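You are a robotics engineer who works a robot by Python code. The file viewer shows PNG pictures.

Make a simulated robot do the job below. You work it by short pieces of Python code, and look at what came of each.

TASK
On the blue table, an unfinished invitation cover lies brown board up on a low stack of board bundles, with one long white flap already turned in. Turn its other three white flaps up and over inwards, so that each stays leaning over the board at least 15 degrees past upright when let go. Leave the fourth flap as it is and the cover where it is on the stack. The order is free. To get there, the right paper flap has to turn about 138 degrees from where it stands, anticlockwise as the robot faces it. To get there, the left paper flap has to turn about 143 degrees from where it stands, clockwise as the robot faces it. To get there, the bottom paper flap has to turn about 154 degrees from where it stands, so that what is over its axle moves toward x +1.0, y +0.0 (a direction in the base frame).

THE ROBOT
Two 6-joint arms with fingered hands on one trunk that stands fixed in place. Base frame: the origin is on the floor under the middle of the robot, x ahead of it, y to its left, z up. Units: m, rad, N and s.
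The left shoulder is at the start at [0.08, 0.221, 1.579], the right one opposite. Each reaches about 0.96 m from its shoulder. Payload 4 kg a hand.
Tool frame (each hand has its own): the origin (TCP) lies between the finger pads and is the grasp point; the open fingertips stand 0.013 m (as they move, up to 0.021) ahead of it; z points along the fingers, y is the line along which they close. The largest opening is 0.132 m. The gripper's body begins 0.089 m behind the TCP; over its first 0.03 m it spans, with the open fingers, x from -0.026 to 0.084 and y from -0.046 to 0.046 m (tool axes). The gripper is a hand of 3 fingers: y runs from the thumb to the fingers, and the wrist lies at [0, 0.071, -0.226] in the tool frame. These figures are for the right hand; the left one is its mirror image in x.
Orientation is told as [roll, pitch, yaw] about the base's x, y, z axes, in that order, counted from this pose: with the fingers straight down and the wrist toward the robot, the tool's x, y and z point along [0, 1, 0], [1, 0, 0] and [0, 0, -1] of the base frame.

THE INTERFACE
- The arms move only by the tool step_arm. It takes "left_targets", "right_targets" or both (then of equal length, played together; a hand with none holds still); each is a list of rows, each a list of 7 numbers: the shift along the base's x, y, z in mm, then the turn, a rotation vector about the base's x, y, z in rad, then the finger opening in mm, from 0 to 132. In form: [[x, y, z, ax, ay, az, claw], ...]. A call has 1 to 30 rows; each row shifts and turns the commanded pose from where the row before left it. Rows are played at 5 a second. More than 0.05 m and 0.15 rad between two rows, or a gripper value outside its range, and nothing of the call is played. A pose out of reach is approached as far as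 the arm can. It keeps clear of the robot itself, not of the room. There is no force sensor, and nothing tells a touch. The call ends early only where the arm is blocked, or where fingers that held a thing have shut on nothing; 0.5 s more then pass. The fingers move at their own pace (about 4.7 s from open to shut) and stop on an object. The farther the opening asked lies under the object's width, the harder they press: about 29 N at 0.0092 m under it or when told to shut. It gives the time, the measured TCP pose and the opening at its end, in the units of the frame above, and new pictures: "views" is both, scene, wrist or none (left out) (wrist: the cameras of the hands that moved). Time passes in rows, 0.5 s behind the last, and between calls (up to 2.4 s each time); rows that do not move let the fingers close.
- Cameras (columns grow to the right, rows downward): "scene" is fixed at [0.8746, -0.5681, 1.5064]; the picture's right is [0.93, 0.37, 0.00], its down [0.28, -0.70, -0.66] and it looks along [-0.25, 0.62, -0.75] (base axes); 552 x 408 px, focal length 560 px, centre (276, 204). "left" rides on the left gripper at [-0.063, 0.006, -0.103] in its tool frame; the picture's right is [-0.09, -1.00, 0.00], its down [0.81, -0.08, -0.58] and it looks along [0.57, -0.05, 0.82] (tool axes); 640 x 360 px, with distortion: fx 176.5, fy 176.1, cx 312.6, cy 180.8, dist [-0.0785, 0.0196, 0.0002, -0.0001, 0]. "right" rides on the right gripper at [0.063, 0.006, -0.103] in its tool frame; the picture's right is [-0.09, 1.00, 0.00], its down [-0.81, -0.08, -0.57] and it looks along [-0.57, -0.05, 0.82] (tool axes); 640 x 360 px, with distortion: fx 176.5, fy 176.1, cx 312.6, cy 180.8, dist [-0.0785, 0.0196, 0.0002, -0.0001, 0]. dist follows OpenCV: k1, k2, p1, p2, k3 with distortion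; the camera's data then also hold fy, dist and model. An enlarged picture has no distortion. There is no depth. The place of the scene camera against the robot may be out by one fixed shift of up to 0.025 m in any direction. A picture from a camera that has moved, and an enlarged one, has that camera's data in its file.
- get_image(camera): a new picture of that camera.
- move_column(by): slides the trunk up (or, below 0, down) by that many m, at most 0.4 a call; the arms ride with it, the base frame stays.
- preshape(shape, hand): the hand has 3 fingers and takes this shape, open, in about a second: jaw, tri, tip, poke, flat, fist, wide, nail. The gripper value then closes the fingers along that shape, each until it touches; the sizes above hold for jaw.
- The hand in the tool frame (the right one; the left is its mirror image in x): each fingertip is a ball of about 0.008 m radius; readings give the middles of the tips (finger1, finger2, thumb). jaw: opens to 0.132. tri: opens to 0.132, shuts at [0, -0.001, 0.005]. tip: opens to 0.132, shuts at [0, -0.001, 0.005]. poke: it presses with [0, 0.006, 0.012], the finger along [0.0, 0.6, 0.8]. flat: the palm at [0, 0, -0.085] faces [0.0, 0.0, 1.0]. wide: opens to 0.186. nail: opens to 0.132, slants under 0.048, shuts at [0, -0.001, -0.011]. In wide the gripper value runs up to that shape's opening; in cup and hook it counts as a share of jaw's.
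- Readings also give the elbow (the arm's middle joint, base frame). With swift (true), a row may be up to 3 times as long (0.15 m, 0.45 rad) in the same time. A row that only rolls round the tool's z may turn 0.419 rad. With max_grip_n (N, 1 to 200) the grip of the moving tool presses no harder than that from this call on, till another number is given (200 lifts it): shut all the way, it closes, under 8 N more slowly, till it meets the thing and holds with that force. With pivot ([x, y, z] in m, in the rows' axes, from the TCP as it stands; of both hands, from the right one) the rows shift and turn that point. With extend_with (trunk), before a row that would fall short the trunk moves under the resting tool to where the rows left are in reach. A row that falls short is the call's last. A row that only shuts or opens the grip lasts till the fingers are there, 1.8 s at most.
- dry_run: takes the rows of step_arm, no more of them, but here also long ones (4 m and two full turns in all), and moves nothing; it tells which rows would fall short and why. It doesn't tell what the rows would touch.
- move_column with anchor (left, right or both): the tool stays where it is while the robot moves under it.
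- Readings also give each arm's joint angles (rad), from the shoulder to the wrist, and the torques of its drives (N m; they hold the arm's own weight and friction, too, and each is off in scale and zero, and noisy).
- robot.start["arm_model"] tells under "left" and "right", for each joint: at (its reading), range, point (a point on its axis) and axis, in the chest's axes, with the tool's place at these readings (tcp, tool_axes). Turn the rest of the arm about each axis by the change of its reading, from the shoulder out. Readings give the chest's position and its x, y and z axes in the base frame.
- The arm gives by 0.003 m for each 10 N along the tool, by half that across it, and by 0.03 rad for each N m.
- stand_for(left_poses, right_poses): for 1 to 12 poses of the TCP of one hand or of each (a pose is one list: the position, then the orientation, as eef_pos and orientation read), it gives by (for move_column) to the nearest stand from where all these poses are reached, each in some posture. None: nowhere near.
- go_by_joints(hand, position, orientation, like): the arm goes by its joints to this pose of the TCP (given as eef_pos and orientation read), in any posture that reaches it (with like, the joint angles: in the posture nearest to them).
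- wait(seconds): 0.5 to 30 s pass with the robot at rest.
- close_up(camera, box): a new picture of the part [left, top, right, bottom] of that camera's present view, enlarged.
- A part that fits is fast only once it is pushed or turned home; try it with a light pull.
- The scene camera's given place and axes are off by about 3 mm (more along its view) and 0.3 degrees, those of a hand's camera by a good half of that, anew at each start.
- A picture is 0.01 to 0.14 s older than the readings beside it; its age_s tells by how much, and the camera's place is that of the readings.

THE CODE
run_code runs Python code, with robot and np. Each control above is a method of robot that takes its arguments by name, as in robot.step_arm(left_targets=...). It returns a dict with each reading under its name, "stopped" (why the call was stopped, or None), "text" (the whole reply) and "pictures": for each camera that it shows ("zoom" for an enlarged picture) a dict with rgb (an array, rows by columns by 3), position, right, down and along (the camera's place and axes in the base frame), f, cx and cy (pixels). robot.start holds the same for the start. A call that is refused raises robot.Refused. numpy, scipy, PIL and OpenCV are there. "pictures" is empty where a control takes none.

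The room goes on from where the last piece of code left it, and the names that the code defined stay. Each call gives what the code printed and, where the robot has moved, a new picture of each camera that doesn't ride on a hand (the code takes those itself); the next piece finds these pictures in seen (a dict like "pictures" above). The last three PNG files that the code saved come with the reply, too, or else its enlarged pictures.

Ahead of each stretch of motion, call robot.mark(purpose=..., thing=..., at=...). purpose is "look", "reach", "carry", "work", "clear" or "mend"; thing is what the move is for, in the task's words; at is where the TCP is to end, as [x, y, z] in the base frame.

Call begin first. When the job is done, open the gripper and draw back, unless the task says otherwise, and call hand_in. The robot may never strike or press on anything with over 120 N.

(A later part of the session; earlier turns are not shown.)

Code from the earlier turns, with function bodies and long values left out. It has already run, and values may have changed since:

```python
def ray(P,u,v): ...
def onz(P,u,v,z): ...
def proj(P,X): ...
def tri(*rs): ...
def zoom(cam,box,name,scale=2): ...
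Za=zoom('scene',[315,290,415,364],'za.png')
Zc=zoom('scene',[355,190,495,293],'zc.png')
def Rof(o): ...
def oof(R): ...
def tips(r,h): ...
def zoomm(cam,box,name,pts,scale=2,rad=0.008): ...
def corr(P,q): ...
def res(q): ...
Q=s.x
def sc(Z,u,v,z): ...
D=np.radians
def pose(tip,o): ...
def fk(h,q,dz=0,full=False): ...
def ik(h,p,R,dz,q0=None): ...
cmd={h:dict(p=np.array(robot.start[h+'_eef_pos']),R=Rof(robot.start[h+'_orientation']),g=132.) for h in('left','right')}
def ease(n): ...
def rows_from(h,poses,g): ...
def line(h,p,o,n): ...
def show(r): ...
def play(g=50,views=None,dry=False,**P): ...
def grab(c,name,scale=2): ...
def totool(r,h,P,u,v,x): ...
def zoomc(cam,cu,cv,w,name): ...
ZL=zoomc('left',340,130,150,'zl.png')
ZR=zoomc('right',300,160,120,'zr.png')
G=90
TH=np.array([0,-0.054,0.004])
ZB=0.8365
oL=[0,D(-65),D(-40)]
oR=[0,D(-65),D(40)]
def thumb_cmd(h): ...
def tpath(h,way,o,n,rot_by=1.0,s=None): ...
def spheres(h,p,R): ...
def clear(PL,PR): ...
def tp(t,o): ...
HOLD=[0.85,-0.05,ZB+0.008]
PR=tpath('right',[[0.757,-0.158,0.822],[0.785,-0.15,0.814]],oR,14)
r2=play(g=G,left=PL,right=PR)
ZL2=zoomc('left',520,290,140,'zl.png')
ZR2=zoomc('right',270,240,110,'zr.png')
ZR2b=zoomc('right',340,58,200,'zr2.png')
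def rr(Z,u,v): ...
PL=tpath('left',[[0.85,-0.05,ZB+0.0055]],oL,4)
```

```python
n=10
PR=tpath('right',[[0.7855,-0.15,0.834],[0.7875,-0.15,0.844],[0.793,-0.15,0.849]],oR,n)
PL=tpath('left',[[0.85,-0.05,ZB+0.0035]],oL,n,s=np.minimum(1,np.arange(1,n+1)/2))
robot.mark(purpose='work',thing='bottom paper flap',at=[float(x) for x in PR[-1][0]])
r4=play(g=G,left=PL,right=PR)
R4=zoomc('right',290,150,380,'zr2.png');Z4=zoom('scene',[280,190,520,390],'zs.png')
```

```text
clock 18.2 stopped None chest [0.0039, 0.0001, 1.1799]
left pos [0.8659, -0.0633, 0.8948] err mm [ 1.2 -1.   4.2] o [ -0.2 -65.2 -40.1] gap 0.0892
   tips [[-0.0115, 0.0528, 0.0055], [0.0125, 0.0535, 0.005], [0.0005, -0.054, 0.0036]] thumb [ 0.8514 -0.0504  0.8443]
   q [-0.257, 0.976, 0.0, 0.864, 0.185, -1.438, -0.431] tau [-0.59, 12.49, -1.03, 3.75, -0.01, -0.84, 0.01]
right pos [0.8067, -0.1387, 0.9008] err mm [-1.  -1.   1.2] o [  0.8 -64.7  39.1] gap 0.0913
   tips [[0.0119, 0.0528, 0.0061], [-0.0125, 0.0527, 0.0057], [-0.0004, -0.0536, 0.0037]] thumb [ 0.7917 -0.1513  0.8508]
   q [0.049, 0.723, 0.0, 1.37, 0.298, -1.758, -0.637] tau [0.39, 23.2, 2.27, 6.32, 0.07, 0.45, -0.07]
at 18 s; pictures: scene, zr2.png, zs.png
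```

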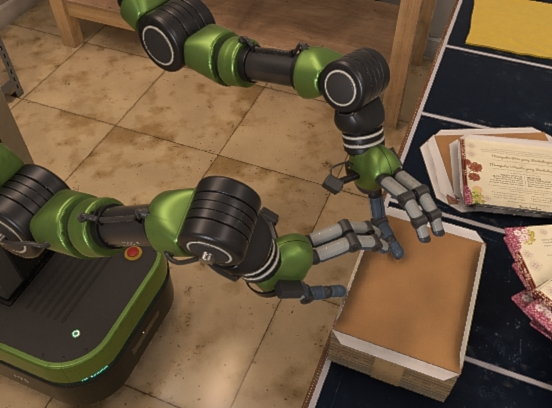

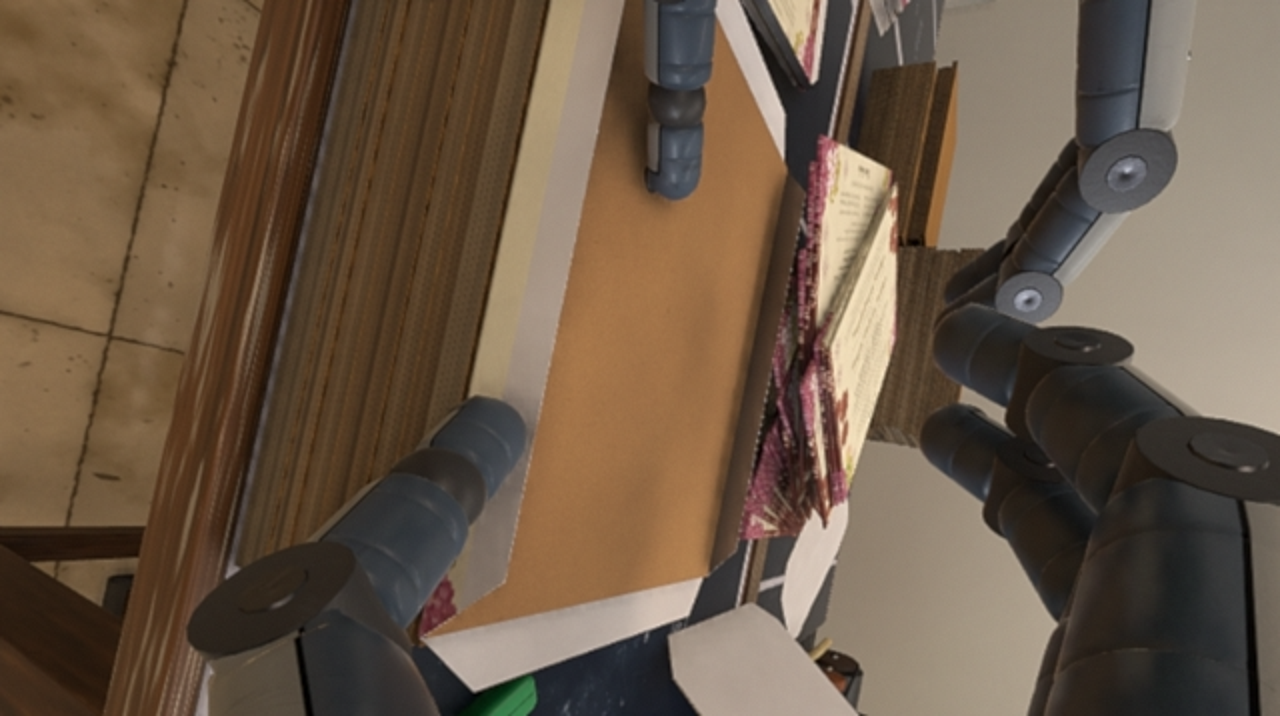

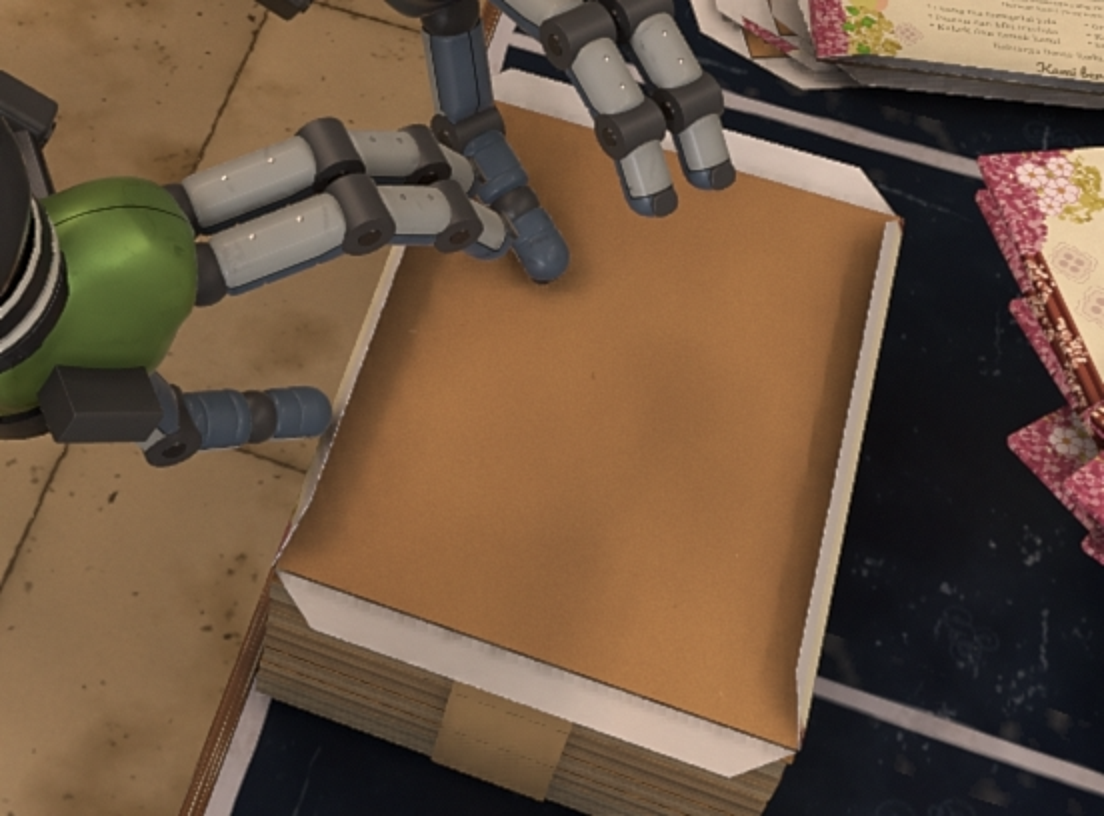

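```python
PR=tpath('right',[[0.8005,-0.15,0.8497],[0.807,-0.15,0.8482],[0.8115,-0.15,0.8452]],oR,7)
PR+=PR[-1:]*2
robot.mark(purpose='work',thing='bottom paper flap',at=[float(x) for x in PR[-1][0]])
r5=play(g=G,right=PR)
R5=zoomc('right',290,150,380,'zr2.png');Z5=zoom('scene',[280,190,520,390],'zs.png');L5=zoomc('left',490,260,200,'zl.png')
```

```text
clock 21.1 stopped None chest [0.0043, 0.0001, 1.1799]
left pos [0.8669, -0.0625, 0.8955] err mm [ 2.2 -0.2  4.9] o [  0.3 -65.3 -40.5] gap 0.0895
   tips [[-0.0115, 0.0528, 0.0055], [0.0125, 0.0535, 0.005], [0.0005, -0.054, 0.0036]] thumb [ 0.8526 -0.0496  0.8449]
   q [-0.257, 0.974, 0.0, 0.869, 0.183, -1.438, -0.431] tau [-1.48, 11.12, -0.79, 3.54, 0.16, -1.19, -0.06]
right pos [0.8264, -0.1377, 0.8966] err mm [ 0.2 -0.   0.8] o [ -0.1 -64.8  40.2] gap 0.0907
   tips [[0.0119, 0.0528, 0.0061], [-0.0125, 0.0527, 0.0057], [-0.0004, -0.0536, 0.0037]] thumb [ 0.8118 -0.1506  0.8465]
   q [0.047, 0.773, 0.0, 1.265, 0.291, -1.702, -0.661] tau [-0.77, 22.82, 2.65, 6.86, 0.19, 0.34, -0.25]
at 21 s; pictures: scene, zr2.png, zs.png, zl.png
```

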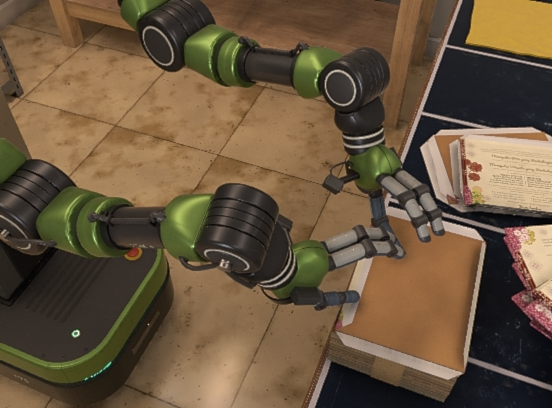

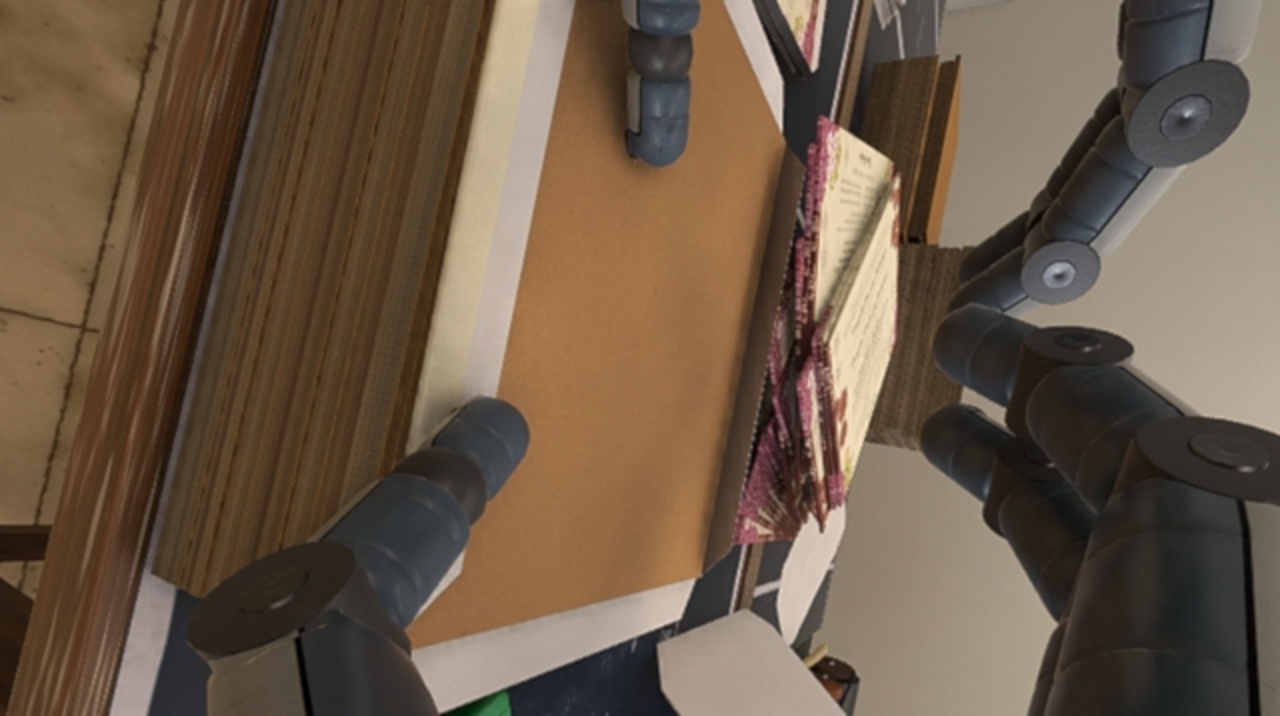

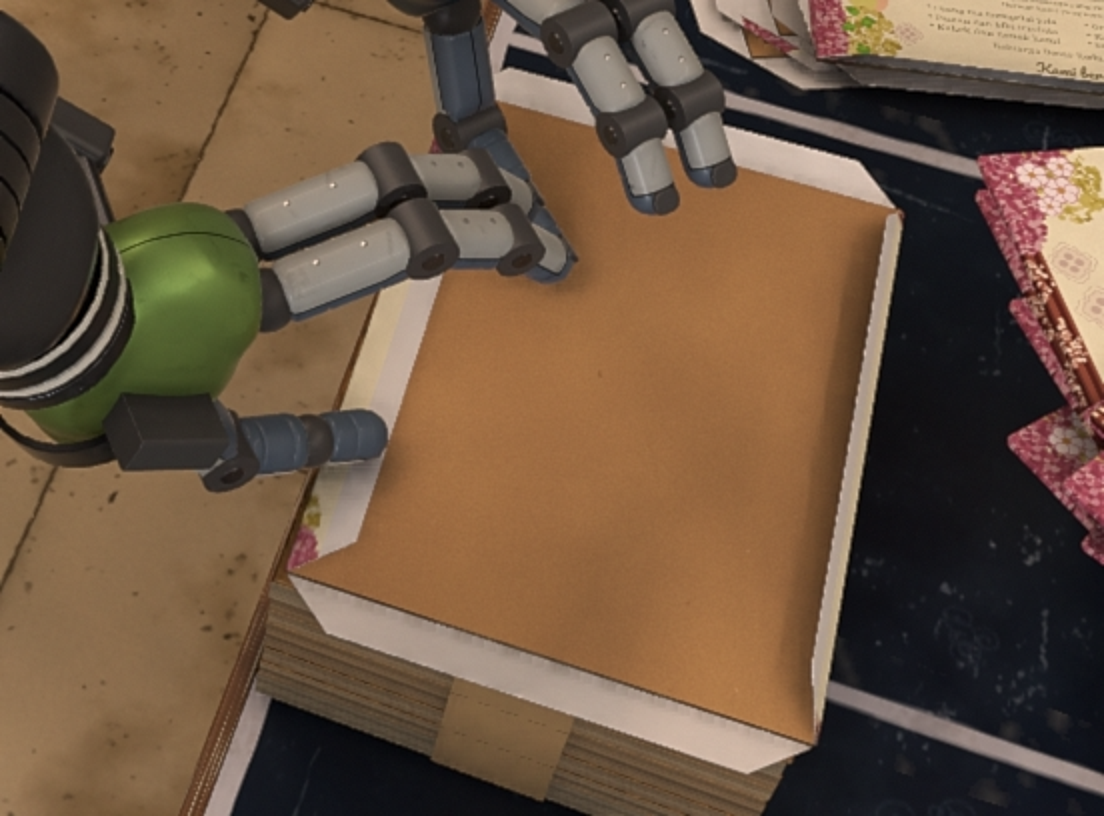

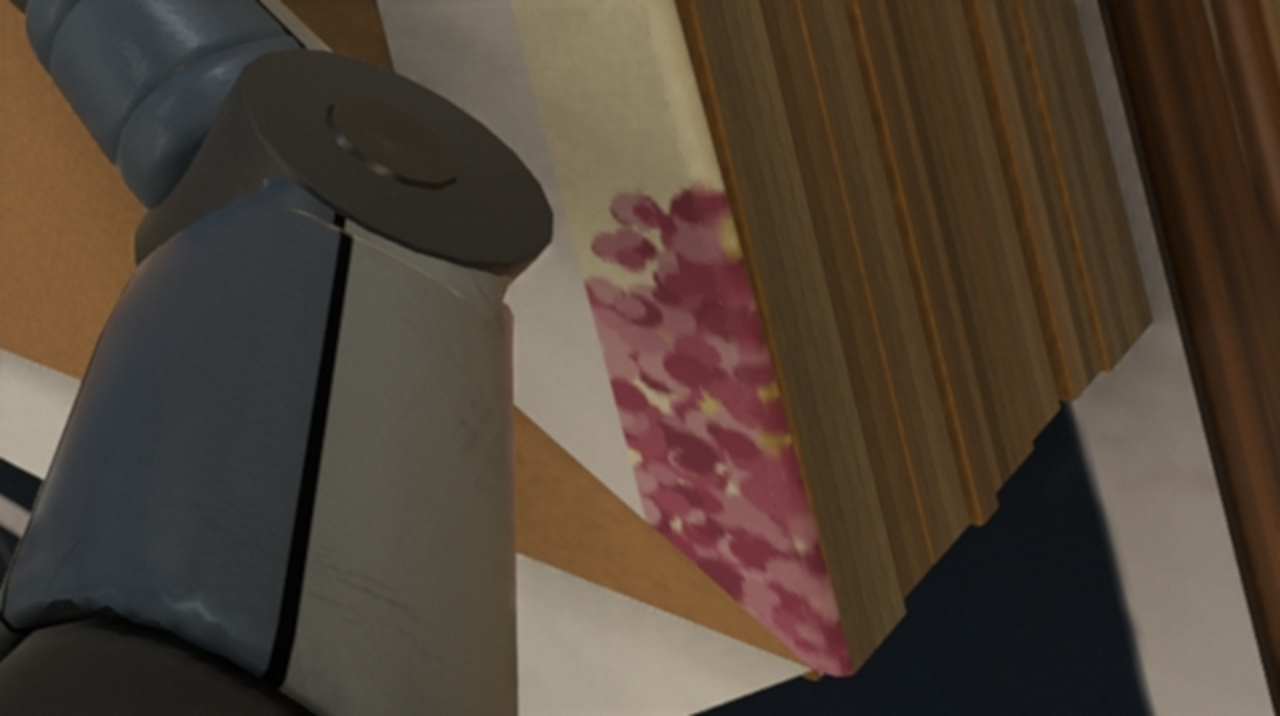

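```python
print('NR',sc(Z5,292,571,ZB),'FR',sc(Z5,814,742,ZB),'FL',sc(Z5,902,211,ZB))
print('before NR',sc(Z4,279,568,ZB),'FR',sc(Z4,798,748,ZB),'FL',sc(Z4,903,218,ZB))
print(tri(rr(Z5,357,541),rr(R5,461,572)))
Z5a=zoom('scene',[320,280,400,339],'za.png');R5a=zoomc('right',245,205,110,'zr.png')
```

```text
NR [ 0.805  -0.202   0.8365] FR [ 0.9747 -0.1982  0.8365] FL [0.9707 0.0261 0.8365]
before NR [ 0.8007 -0.2025  0.8365] FR [ 0.9704 -0.202   0.8365] FL [0.9716 0.0229 0.8365]
(array([ 0.8218, -0.1837,  0.8375]), [np.float64(0.00012734871853968435), np.float64(0.0001273487185397439)])
at 21 s; pictures: za.png, zr.png
```

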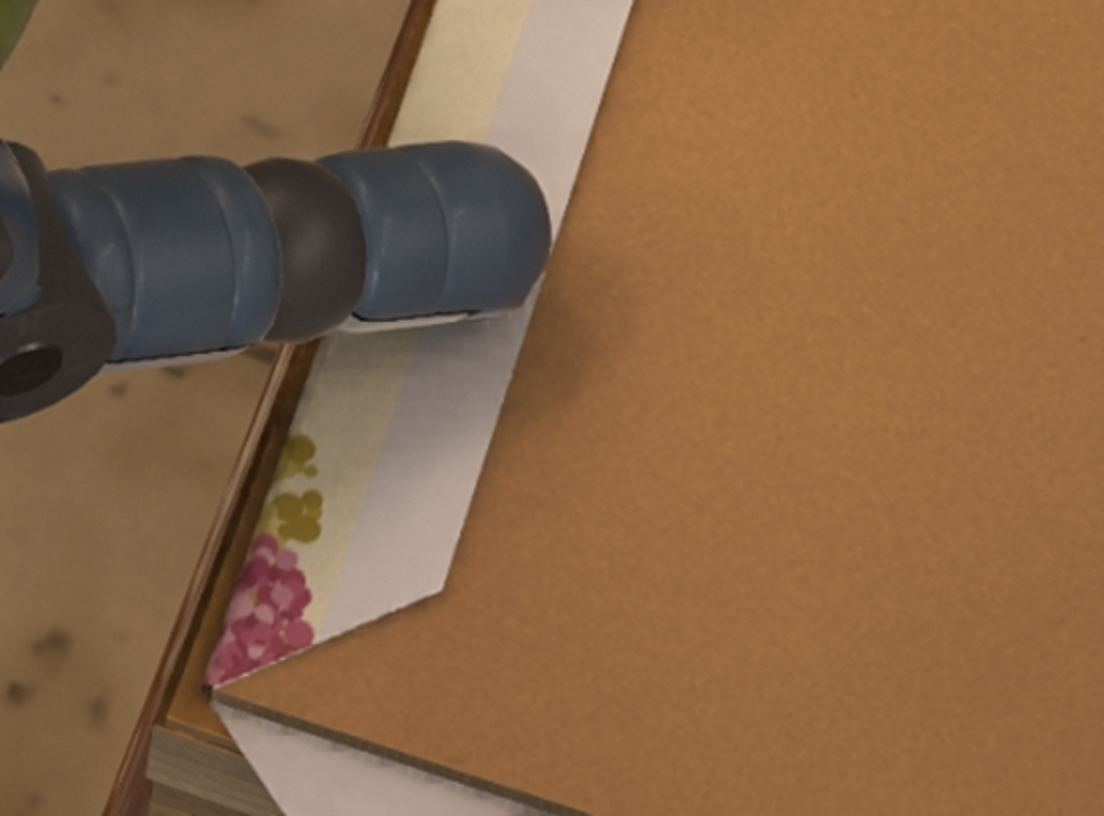

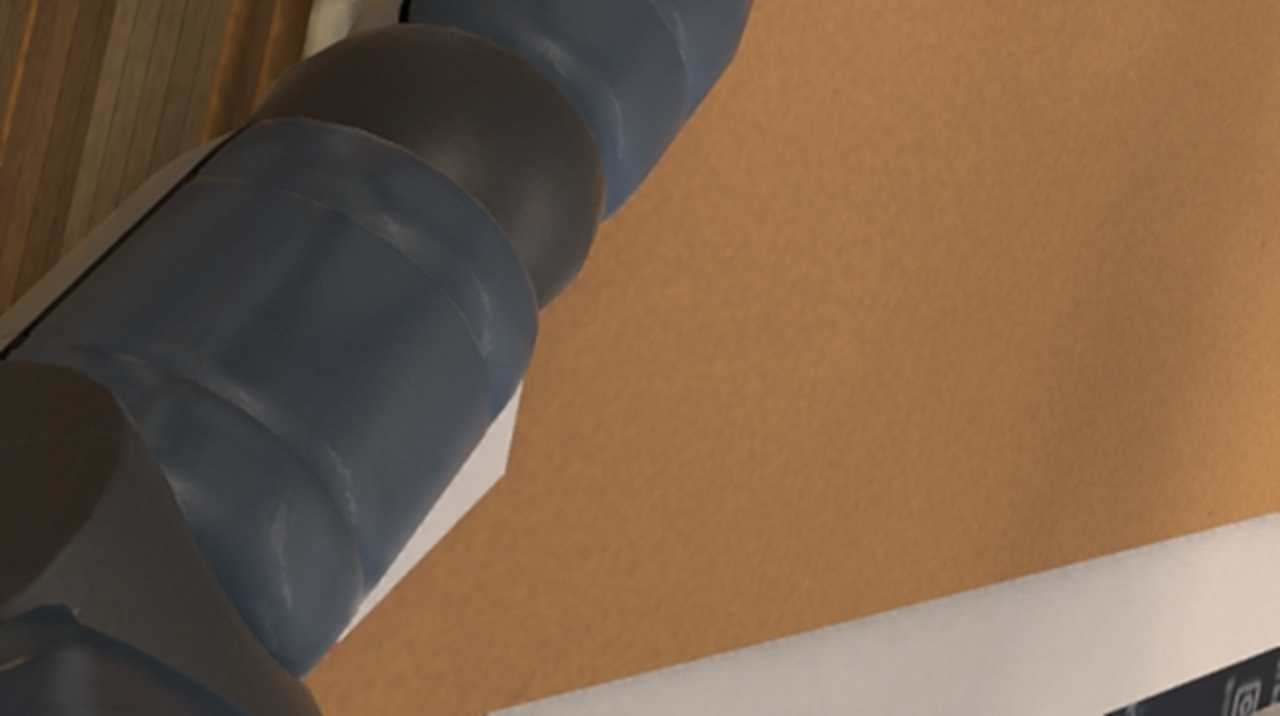

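```python
PR=tpath('right',[[0.807,-0.153,0.855],[0.799,-0.18,0.863],[0.800,-0.225,0.856],[0.812,-0.244,0.834],[0.826,-0.234,0.820],[0.84,-0.2165,0.818]],oR,15)
print(np.array([p+R@TH for p,R in PR]))
robot.mark(purpose='reach',thing='right paper flap',at=[float(x) for x in PR[-1][0]])
r6=play(g=G,right=PR)
R6=zoomc('right',290,120,400,'zr2.png');Z6=zoom('scene',[280,200,520,400],'zs.png');L6=zoomc('left',490,260,200,'zl.png')
```

```text
[[ 0.8106 -0.1503  0.8474]
 [ 0.8082 -0.1518  0.8529]
 [ 0.805  -0.1562  0.8574]
 [ 0.801  -0.1672  0.8614]
 [ 0.799  -0.1815  0.863 ]
 [ 0.7991 -0.1971  0.8619]
 [ 0.7995 -0.2137  0.8591]
 [ 0.8003 -0.2274  0.8549]
 [ 0.8058 -0.2397  0.8438]
 [ 0.8134 -0.2438  0.8321]
 [ 0.8221 -0.2376  0.8222]
 [ 0.8295 -0.2304  0.8192]
 [ 0.8351 -0.2235  0.8183]
 [ 0.8387 -0.2184  0.818 ]
 [ 0.84   -0.2165  0.818 ]]
clock 24.4 stopped None chest [0.0042, -0.0014, 1.1808]
left pos [0.8676, -0.0634, 0.8948] err mm [ 2.9 -1.1  4.2] o [  0.4 -65.2 -40.5] gap 0.0886
   tips [[-0.0115, 0.0528, 0.0055], [0.0125, 0.0535, 0.005], [0.0001, -0.0546, 0.0031]] thumb [ 0.8524 -0.0503  0.8439]
   q [-0.257, 0.976, 0.0, 0.866, 0.182, -1.44, -0.431] tau [-1.44, 10.79, -0.86, 3.1, 0.06, -1.52, -0.05]
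right pos [0.8558, -0.2034, 0.8693] err mm [1.1 0.8 0.7] o [ -0.1 -64.8  40.2] gap 0.0904
   tips [[0.0119, 0.0528, 0.0061], [-0.0125, 0.0527, 0.0057], [-0.0004, -0.0536, 0.0037]] thumb [ 0.8412 -0.2163  0.8192]
   q [0.147, 0.86, 0.0, 1.014, 0.321, -1.576, -0.799] tau [-0.84, 24.5, 2.43, 6.47, 0.2, 0.28, -0.13]
at 24 s; pictures: scene, zr2.png, zs.png, zl.png
```

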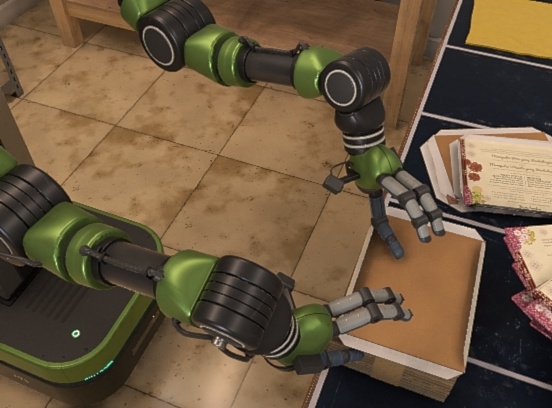

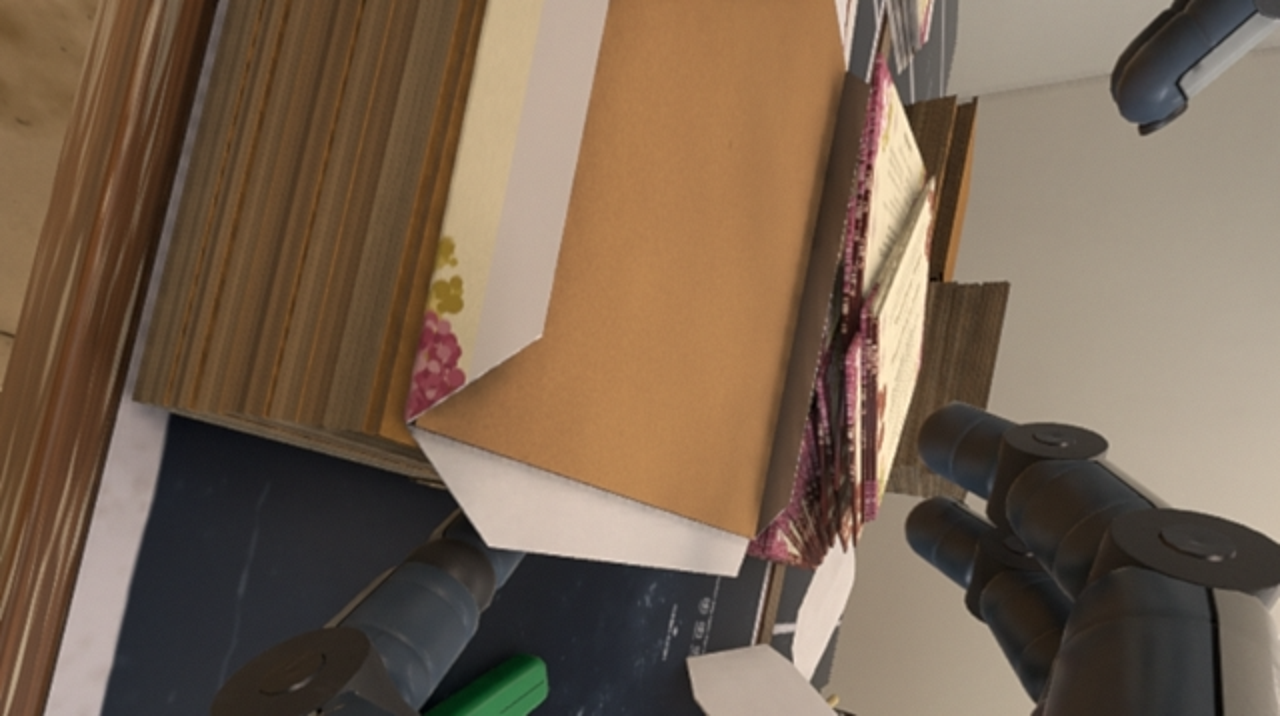

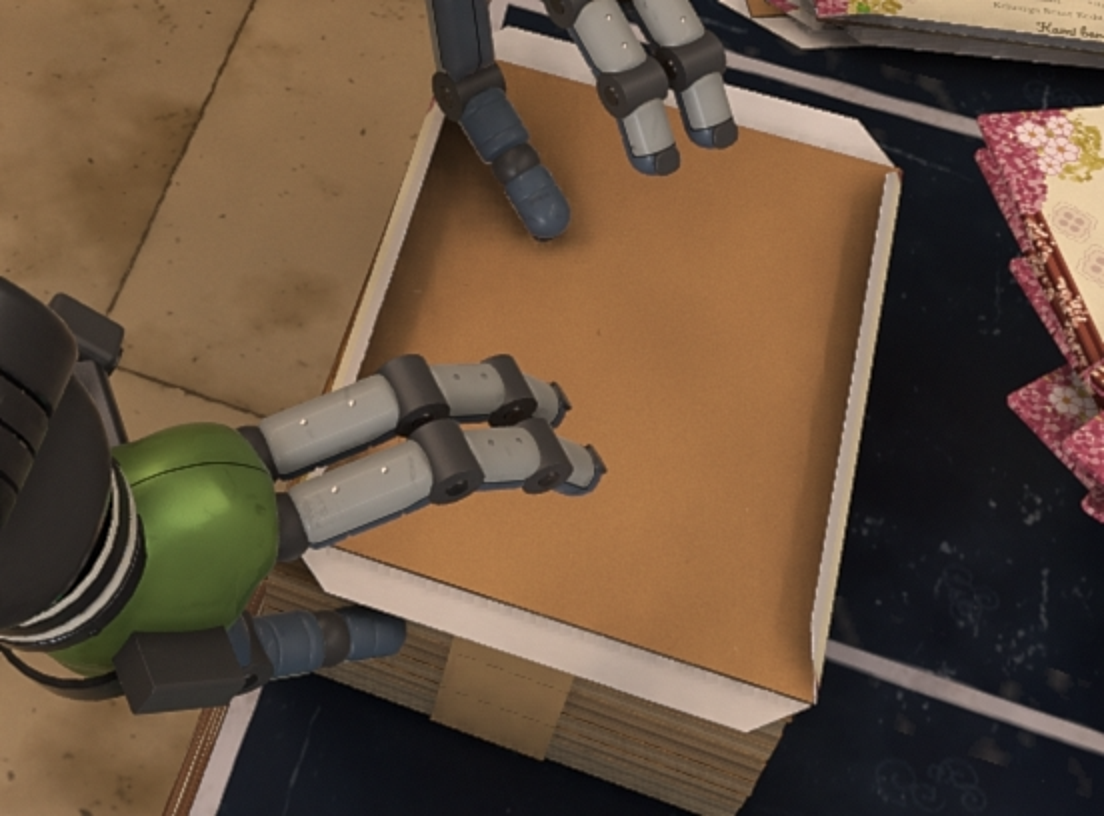

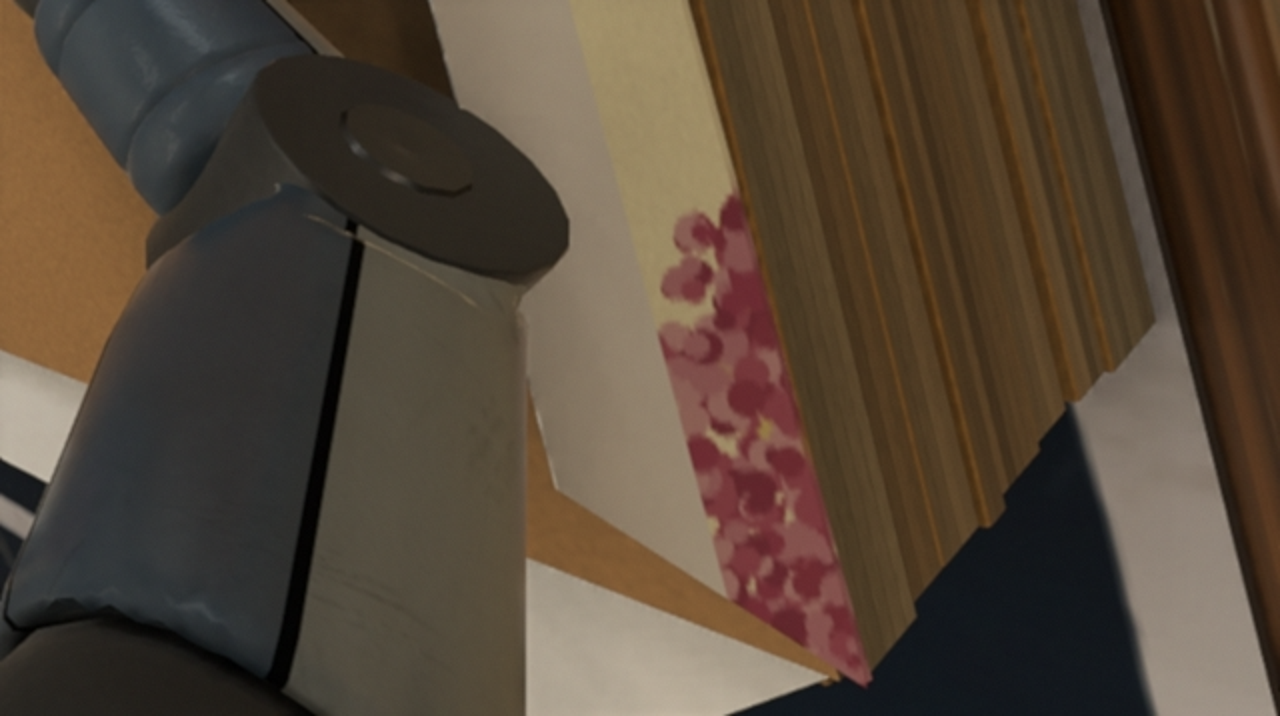

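```python
def flap_angle(P,uv,corner,along,inward,W=0.0182,ch=0.018):
    best=[]
    o,d=rr(P,*uv)
    for a in np.arange(60,186,1.):
        X=np.array(corner)+ch*np.array(along)+W*(-np.cos(D(a))*np.array(inward)+np.sin(D(a))*np.array([0,0,1]))
        best.append((np.linalg.norm(np.cross(X-o,d)),a))
    return min(best)
c=onz(R6,410/2,422/2,0.8355);print(c,flap_angle(R6,(542,336),c,[-0.02,1,0],[1,0.02,0]))
X=0.84
way=[[X,-0.216,0.833],[X,-0.2138,0.844],[X,-0.208,0.8498],[X,-0.2005,0.8512],[X,-0.194,0.8503],[X,-0.1908,0.8483],[X,-0.190,0.8452]]
PR=tpath('right',way,oR,15);PR+=PR[-1:]*2
print(clear([tp(HOLD,oL)]*17,PR))
robot.mark(purpose='work',thing='right paper flap',at=[float(x) for x in PR[-1][0]])
r7=play(g=G,right=PR)
R7=zoomc('right',290,120,400,'zr2.png');Z7=zoom('scene',[280,200,520,400],'zs.png')
```

```text
[ 0.8022 -0.2002  0.8355] (np.float64(7.593534208958562e-05), np.float64(114.0))
0.04173104537728524
clock 28.1 stopped None chest [0.0039, -0.0011, 1.1808]
left pos [0.8661, -0.0618, 0.8951] err mm [1.4 0.5 4.5] o [  0.3 -65.2 -40.5] gap 0.0898
   tips [[-0.0115, 0.0528, 0.0055], [0.0125, 0.0535, 0.005], [0.0, -0.0542, 0.0031]] thumb [ 0.851  -0.0489  0.8446]
   q [-0.257, 0.974, 0.0, 0.869, 0.183, -1.44, -0.431] tau [-1.65, 11.41, -1.07, 3.35, 0.15, -1.18, -0.06]
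right pos [0.8565, -0.177, 0.8955] err mm [ 1.8  0.7 -0.3] o [ -0.1 -64.8  40.3] gap 0.0904
   tips [[0.0119, 0.0528, 0.0061], [-0.0125, 0.0527, 0.0057], [-0.0004, -0.0536, 0.0037]] thumb [ 0.8419 -0.1899  0.8454]
   q [0.106, 0.871, 0.0, 1.077, 0.309, -1.63, -0.74] tau [-0.14, 23.7, 2.95, 6.57, 0.34, 0.07, -0.19]
at 28 s; pictures: scene, zr2.png, zs.png
```

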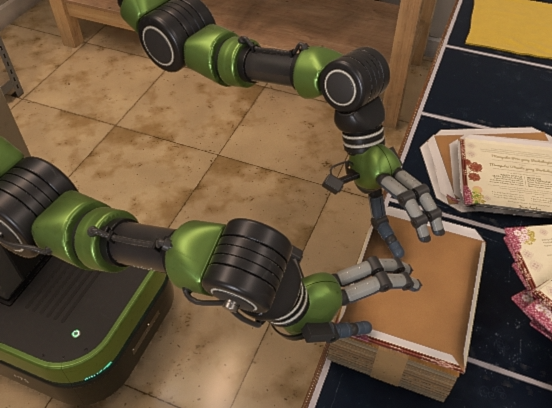

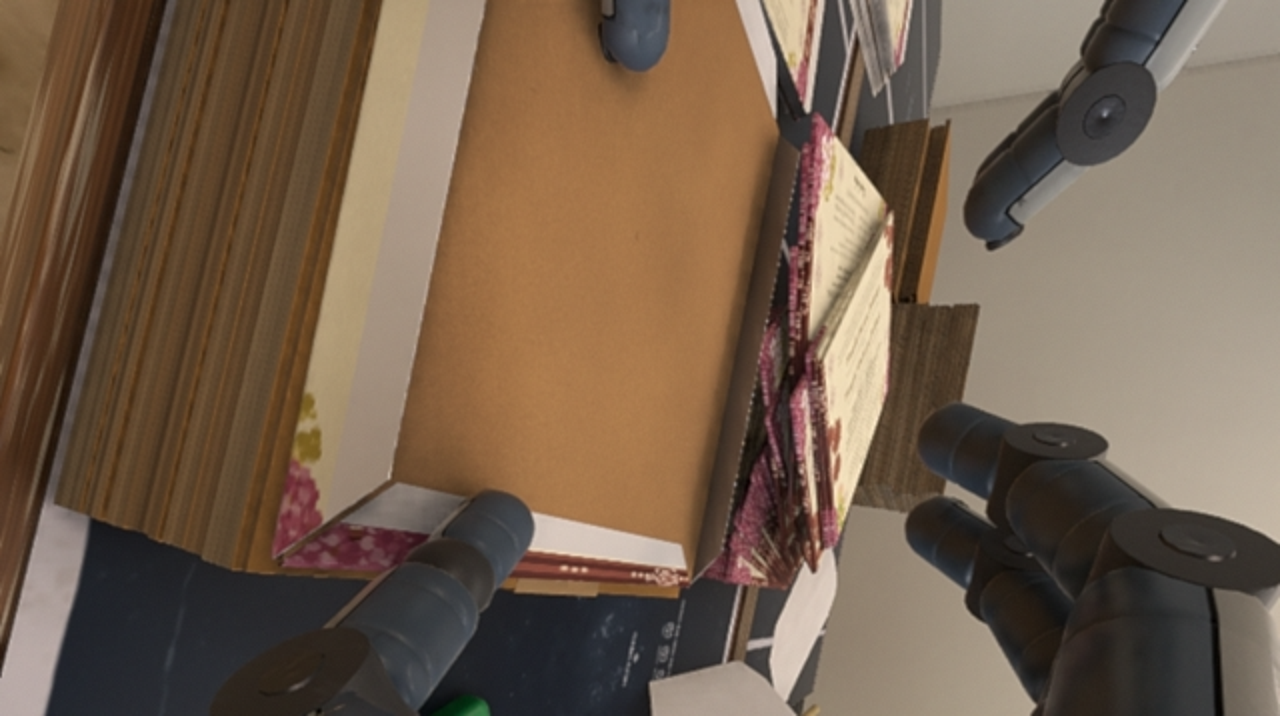

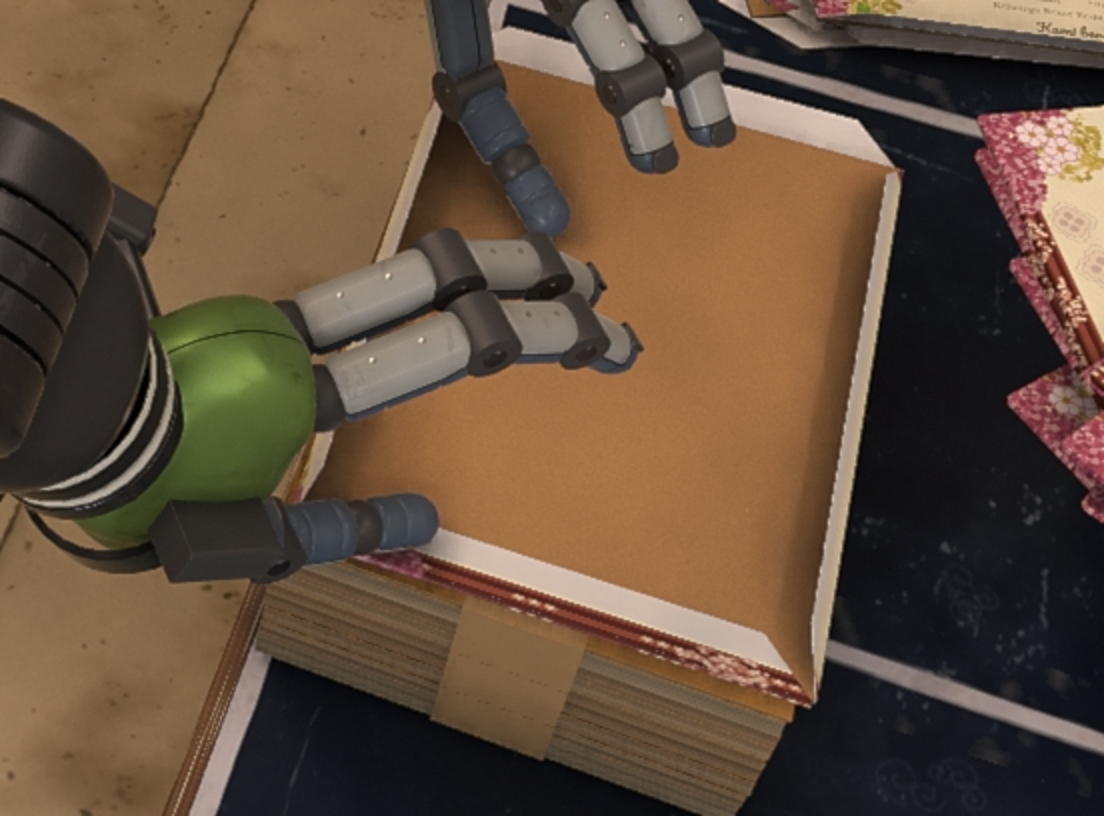

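```python
print('bottom tip',tri(rr(R6,542,336),rr(R7,391,478)),'corner',tri(rr(R6,409,420),rr(R7,274,556)))
c=onz(R7,274/2,556/2,0.8355);print(c,flap_angle(R7,(391,478),c,[-0.02,1,0],[1,0.02,0]))
print('right tip far',tri(rr(Z7,765,633),rr(R7,683,544)))
c=onz(R7,284/2,566/2,0.8365);print(c,flap_angle(R7,(396,482),c,[1,0.02,0],[-0.02,1,0]))
c=onz(L6,868/2,684/2,0.8335);print(c,flap_angle(L6,(556,489),c,[0.02,-1,0],[1,0.02,0]))
Z7a=zoom('scene',[355,195,425,247],'za.png');Z7b=zoom('scene',[420,335,490,387],'zb.png');R7a=zoomc('right',225,165,130,'zr.png')
```

```text
bottom tip (array([ 0.8086, -0.183 ,  0.8535]), [np.float64(0.000732984722258951), np.float64(0.0007329847222588413)]) corner (array([ 0.8013, -0.2007,  0.8379]), [np.float64(0.000985945375835985), np.float64(0.0009859453758358575)])
[ 0.8036 -0.2015  0.8355] (np.float64(0.00014999907052034618), np.float64(113.0))
right tip far (array([ 0.9565, -0.1808,  0.8391]), [np.float64(0.001313752332094191), np.float64(0.001313752332094212)])
[ 0.805  -0.2031  0.8365] (np.float64(0.0014146185464462729), np.float64(181.0))
[0.7956 0.0256 0.8335] (np.float64(0.0002538496684991367), np.float64(118.0))
at 28 s; pictures: za.png, zb.png, zr.png
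```

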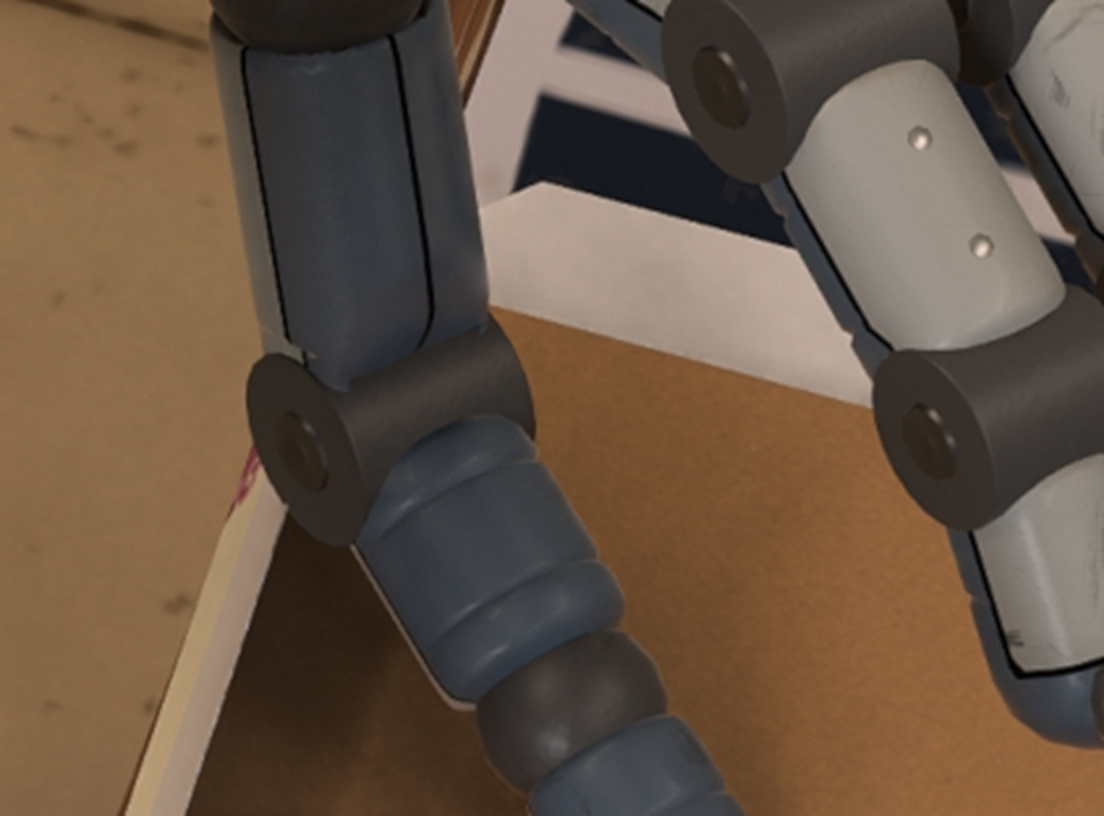

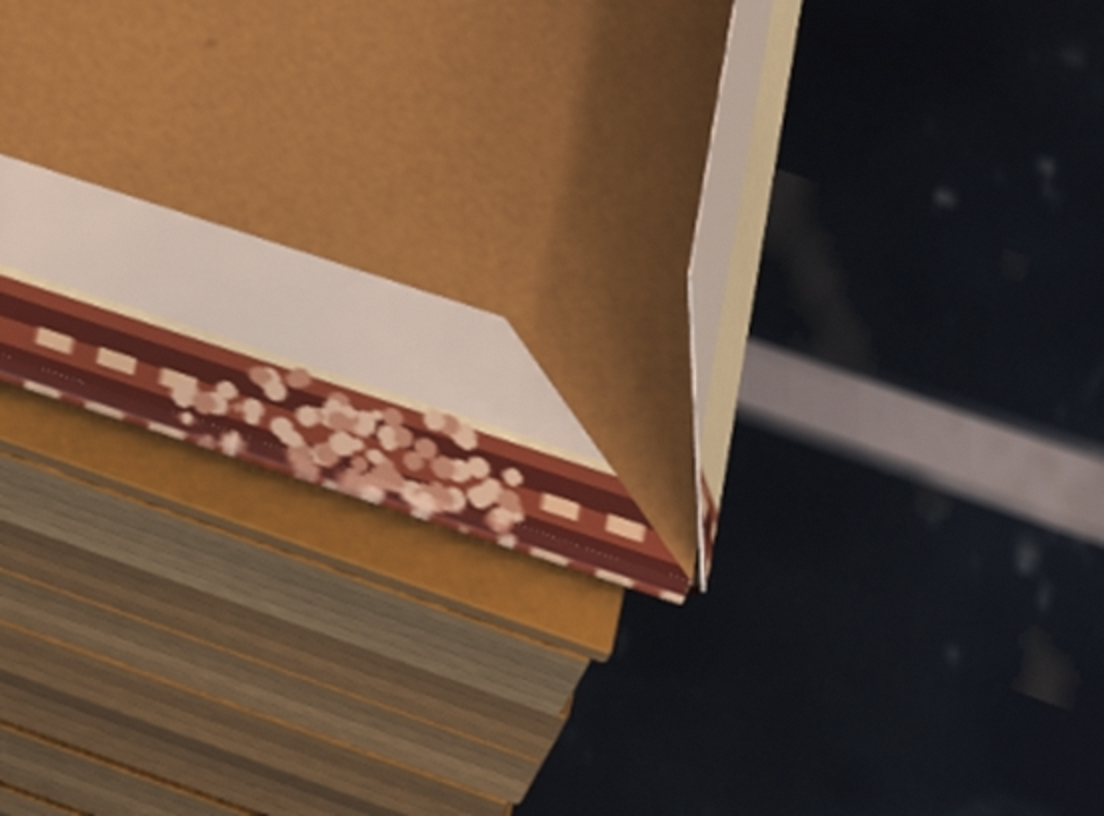

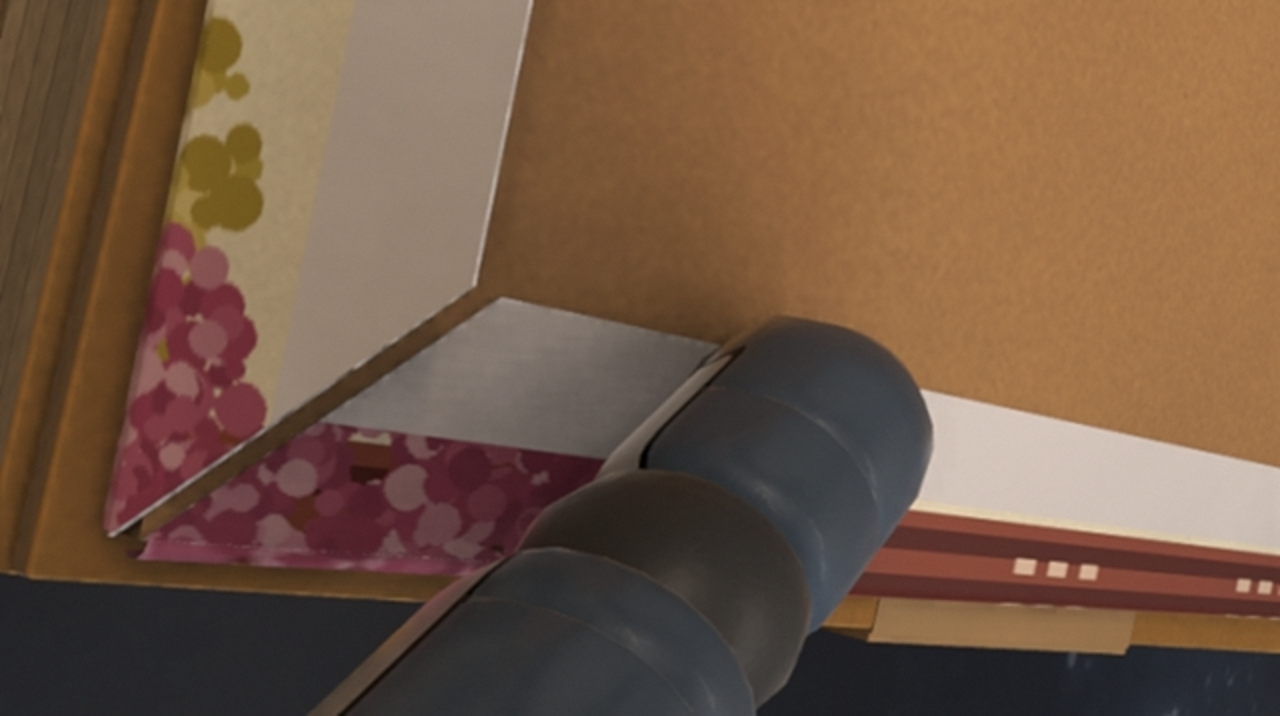

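```python
H2=np.array([0.873,-0.10,ZB+0.008]);XL=0.878
print(clear([tp([XL,0.012,0.845],oL)],[tp(H2,oR)]))
n=18
PL=tpath('left',[[0.850,-0.048,0.862],[0.848,-0.005,0.873],[0.845,0.05,0.862],[0.848,0.069,0.835],[0.863,0.057,0.818],[XL,0.0395,0.816]],oL,n)
sv=dict(cmd['right'])
P1=tpath('right',[[0.84,-0.190,0.8432]],oR,2);P1+=P1[-1:]*3
cmd['right'].update(p=P1[-1][0])
P2=tpath('right',[[0.841,-0.189,0.858],[0.851,-0.17,0.869],[0.869,-0.115,0.865],[0.873,-0.10,0.850],[0.873,-0.10,ZB+0.0045]],oR,n-5)
cmd['right']=sv
PR=P1+P2
print(clear(PL,PR));print(np.c_[[p+R@TH for p,R in PL],[p+R@TH for p,R in PR]])
print(ik('left',*PL[-1],-0.4),ik('right',*PR[-1],-0.4),ik('left',*tp([XL,0.012,0.845],oL),-0.4))
play(g=G,left=PL,right=PR,dry=True)
```

```text
0.013297224066802123
0.04177369263110202
[[ 0.85   -0.05    0.8423  0.84   -0.19    0.8442]
 [ 0.85   -0.0498  0.8487  0.84   -0.19    0.8432]
 [ 0.85   -0.049   0.8573  0.84   -0.19    0.8432]
 [ 0.85   -0.0469  0.8636  0.84   -0.19    0.8432]
 [ 0.8496 -0.0374  0.8682  0.84   -0.19    0.8432]
 [ 0.8488 -0.0204  0.8718  0.84   -0.19    0.8458]
 [ 0.8479 -0.0028  0.873   0.8403 -0.1897  0.8523]
 [ 0.8468  0.0145  0.8715  0.8414 -0.1884  0.8595]
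 [ 0.8457  0.0323  0.868   0.8462 -0.1799  0.8664]
 [ 0.845   0.0475  0.8631  0.8521 -0.1673  0.869 ]
 [ 0.8455  0.06    0.8533  0.8572 -0.1537  0.8687]
 [ 0.8473  0.0685  0.8384  0.862  -0.1388  0.8678]
 [ 0.8523  0.0662  0.8268  0.8662 -0.1249  0.8665]
 [ 0.8613  0.0586  0.8187  0.8694 -0.1135  0.8646]
 [ 0.868   0.0518  0.8169  0.8721 -0.1034  0.8573]
 [ 0.8733  0.0455  0.8162  0.873  -0.1     0.8493]
 [ 0.8768  0.0411  0.816   0.873  -0.1     0.8433]
 [ 0.878   0.0395  0.816   0.873  -0.1     0.841 ]]
(array([-0.1195,  1.0171,  0.    ,  0.697 ,  0.2392, -1.348 , -0.5883]), np.float64(3.2567880290032496e-14)) (array([-0.0312,  0.9805,  0.    ,  0.8417,  0.2659, -1.4746, -0.6461]), np.float64(3.45286483864222e-08)) (array([-0.1592,  1.0479,  0.    ,  0.7199,  0.2222, -1.3914, -0.5368]), np.float64(2.2221602938466327e-08))
every row is in reach
left fingertips at the last pose, as now bent (base frame): [[0.907, 0.001, 0.911], [0.923, 0.019, 0.911], [0.879, 0.039, 0.814]]
right fingertips at the last pose, as now bent (base frame): [[0.902, -0.061, 0.938], [0.918, -0.079, 0.938], [0.874, -0.1, 0.842]]
at 28 s; pictures: scene
```

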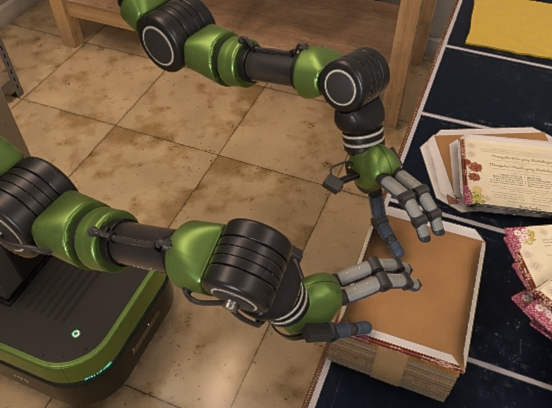

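```python
H2=np.array([0.873,-0.107,ZB+0.008])
sv=dict(cmd['right'])
cmd['right'].update(p=P1[-1][0])
P2=tpath('right',[[0.841,-0.189,0.858],[0.851,-0.172,0.869],[0.869,-0.122,0.865],[0.873,-0.107,0.850],[0.873,-0.107,ZB+0.0045]],oR,n-5)
cmd['right']=sv
PR=P1+P2
robot.mark(purpose='reach',thing='left paper flap',at=[float(x) for x in PL[-1][0]])
r8=play(g=G,left=PL,right=PR)
R8=grab('right','r1.png');L8=zoomc('left',380,120,400,'zl.png');Z8=zoom('scene',[300,180,540,380],'zs.png')
```

```text
clock 32.3 stopped None chest [0.0049, 0.0006, 1.1801]
left pos [0.8943, 0.027, 0.8643] err mm [ 1.6 -0.2 -2.3] o [ -0.5 -64.9 -39.6] gap 0.0896
   tips [[-0.0115, 0.0528, 0.0055], [0.0125, 0.0535, 0.005], [0.0, -0.0542, 0.0031]] thumb [0.8787 0.0398 0.8139]
   q [-0.119, 1.018, 0.0, 0.702, 0.243, -1.354, -0.59] tau [-0.77, 18.37, -0.69, 7.85, 0.44, 0.79, -0.04]
right pos [0.8902, -0.0942, 0.893] err mm [2.5 0.5 1.4] o [ -0.5 -64.8  40.5] gap 0.0889
   tips [[0.0119, 0.0528, 0.0061], [-0.0125, 0.0527, 0.0057], [-0.001, -0.0511, 0.0051]] thumb [ 0.8778 -0.1061  0.8446]
   q [-0.021, 0.979, 0.0, 0.859, 0.265, -1.491, -0.656] tau [-0.59, 22.68, 2.64, 5.54, -0.07, -0.05, -0.23]
at 32 s; pictures: scene, r1.png, zl.png, zs.png
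```

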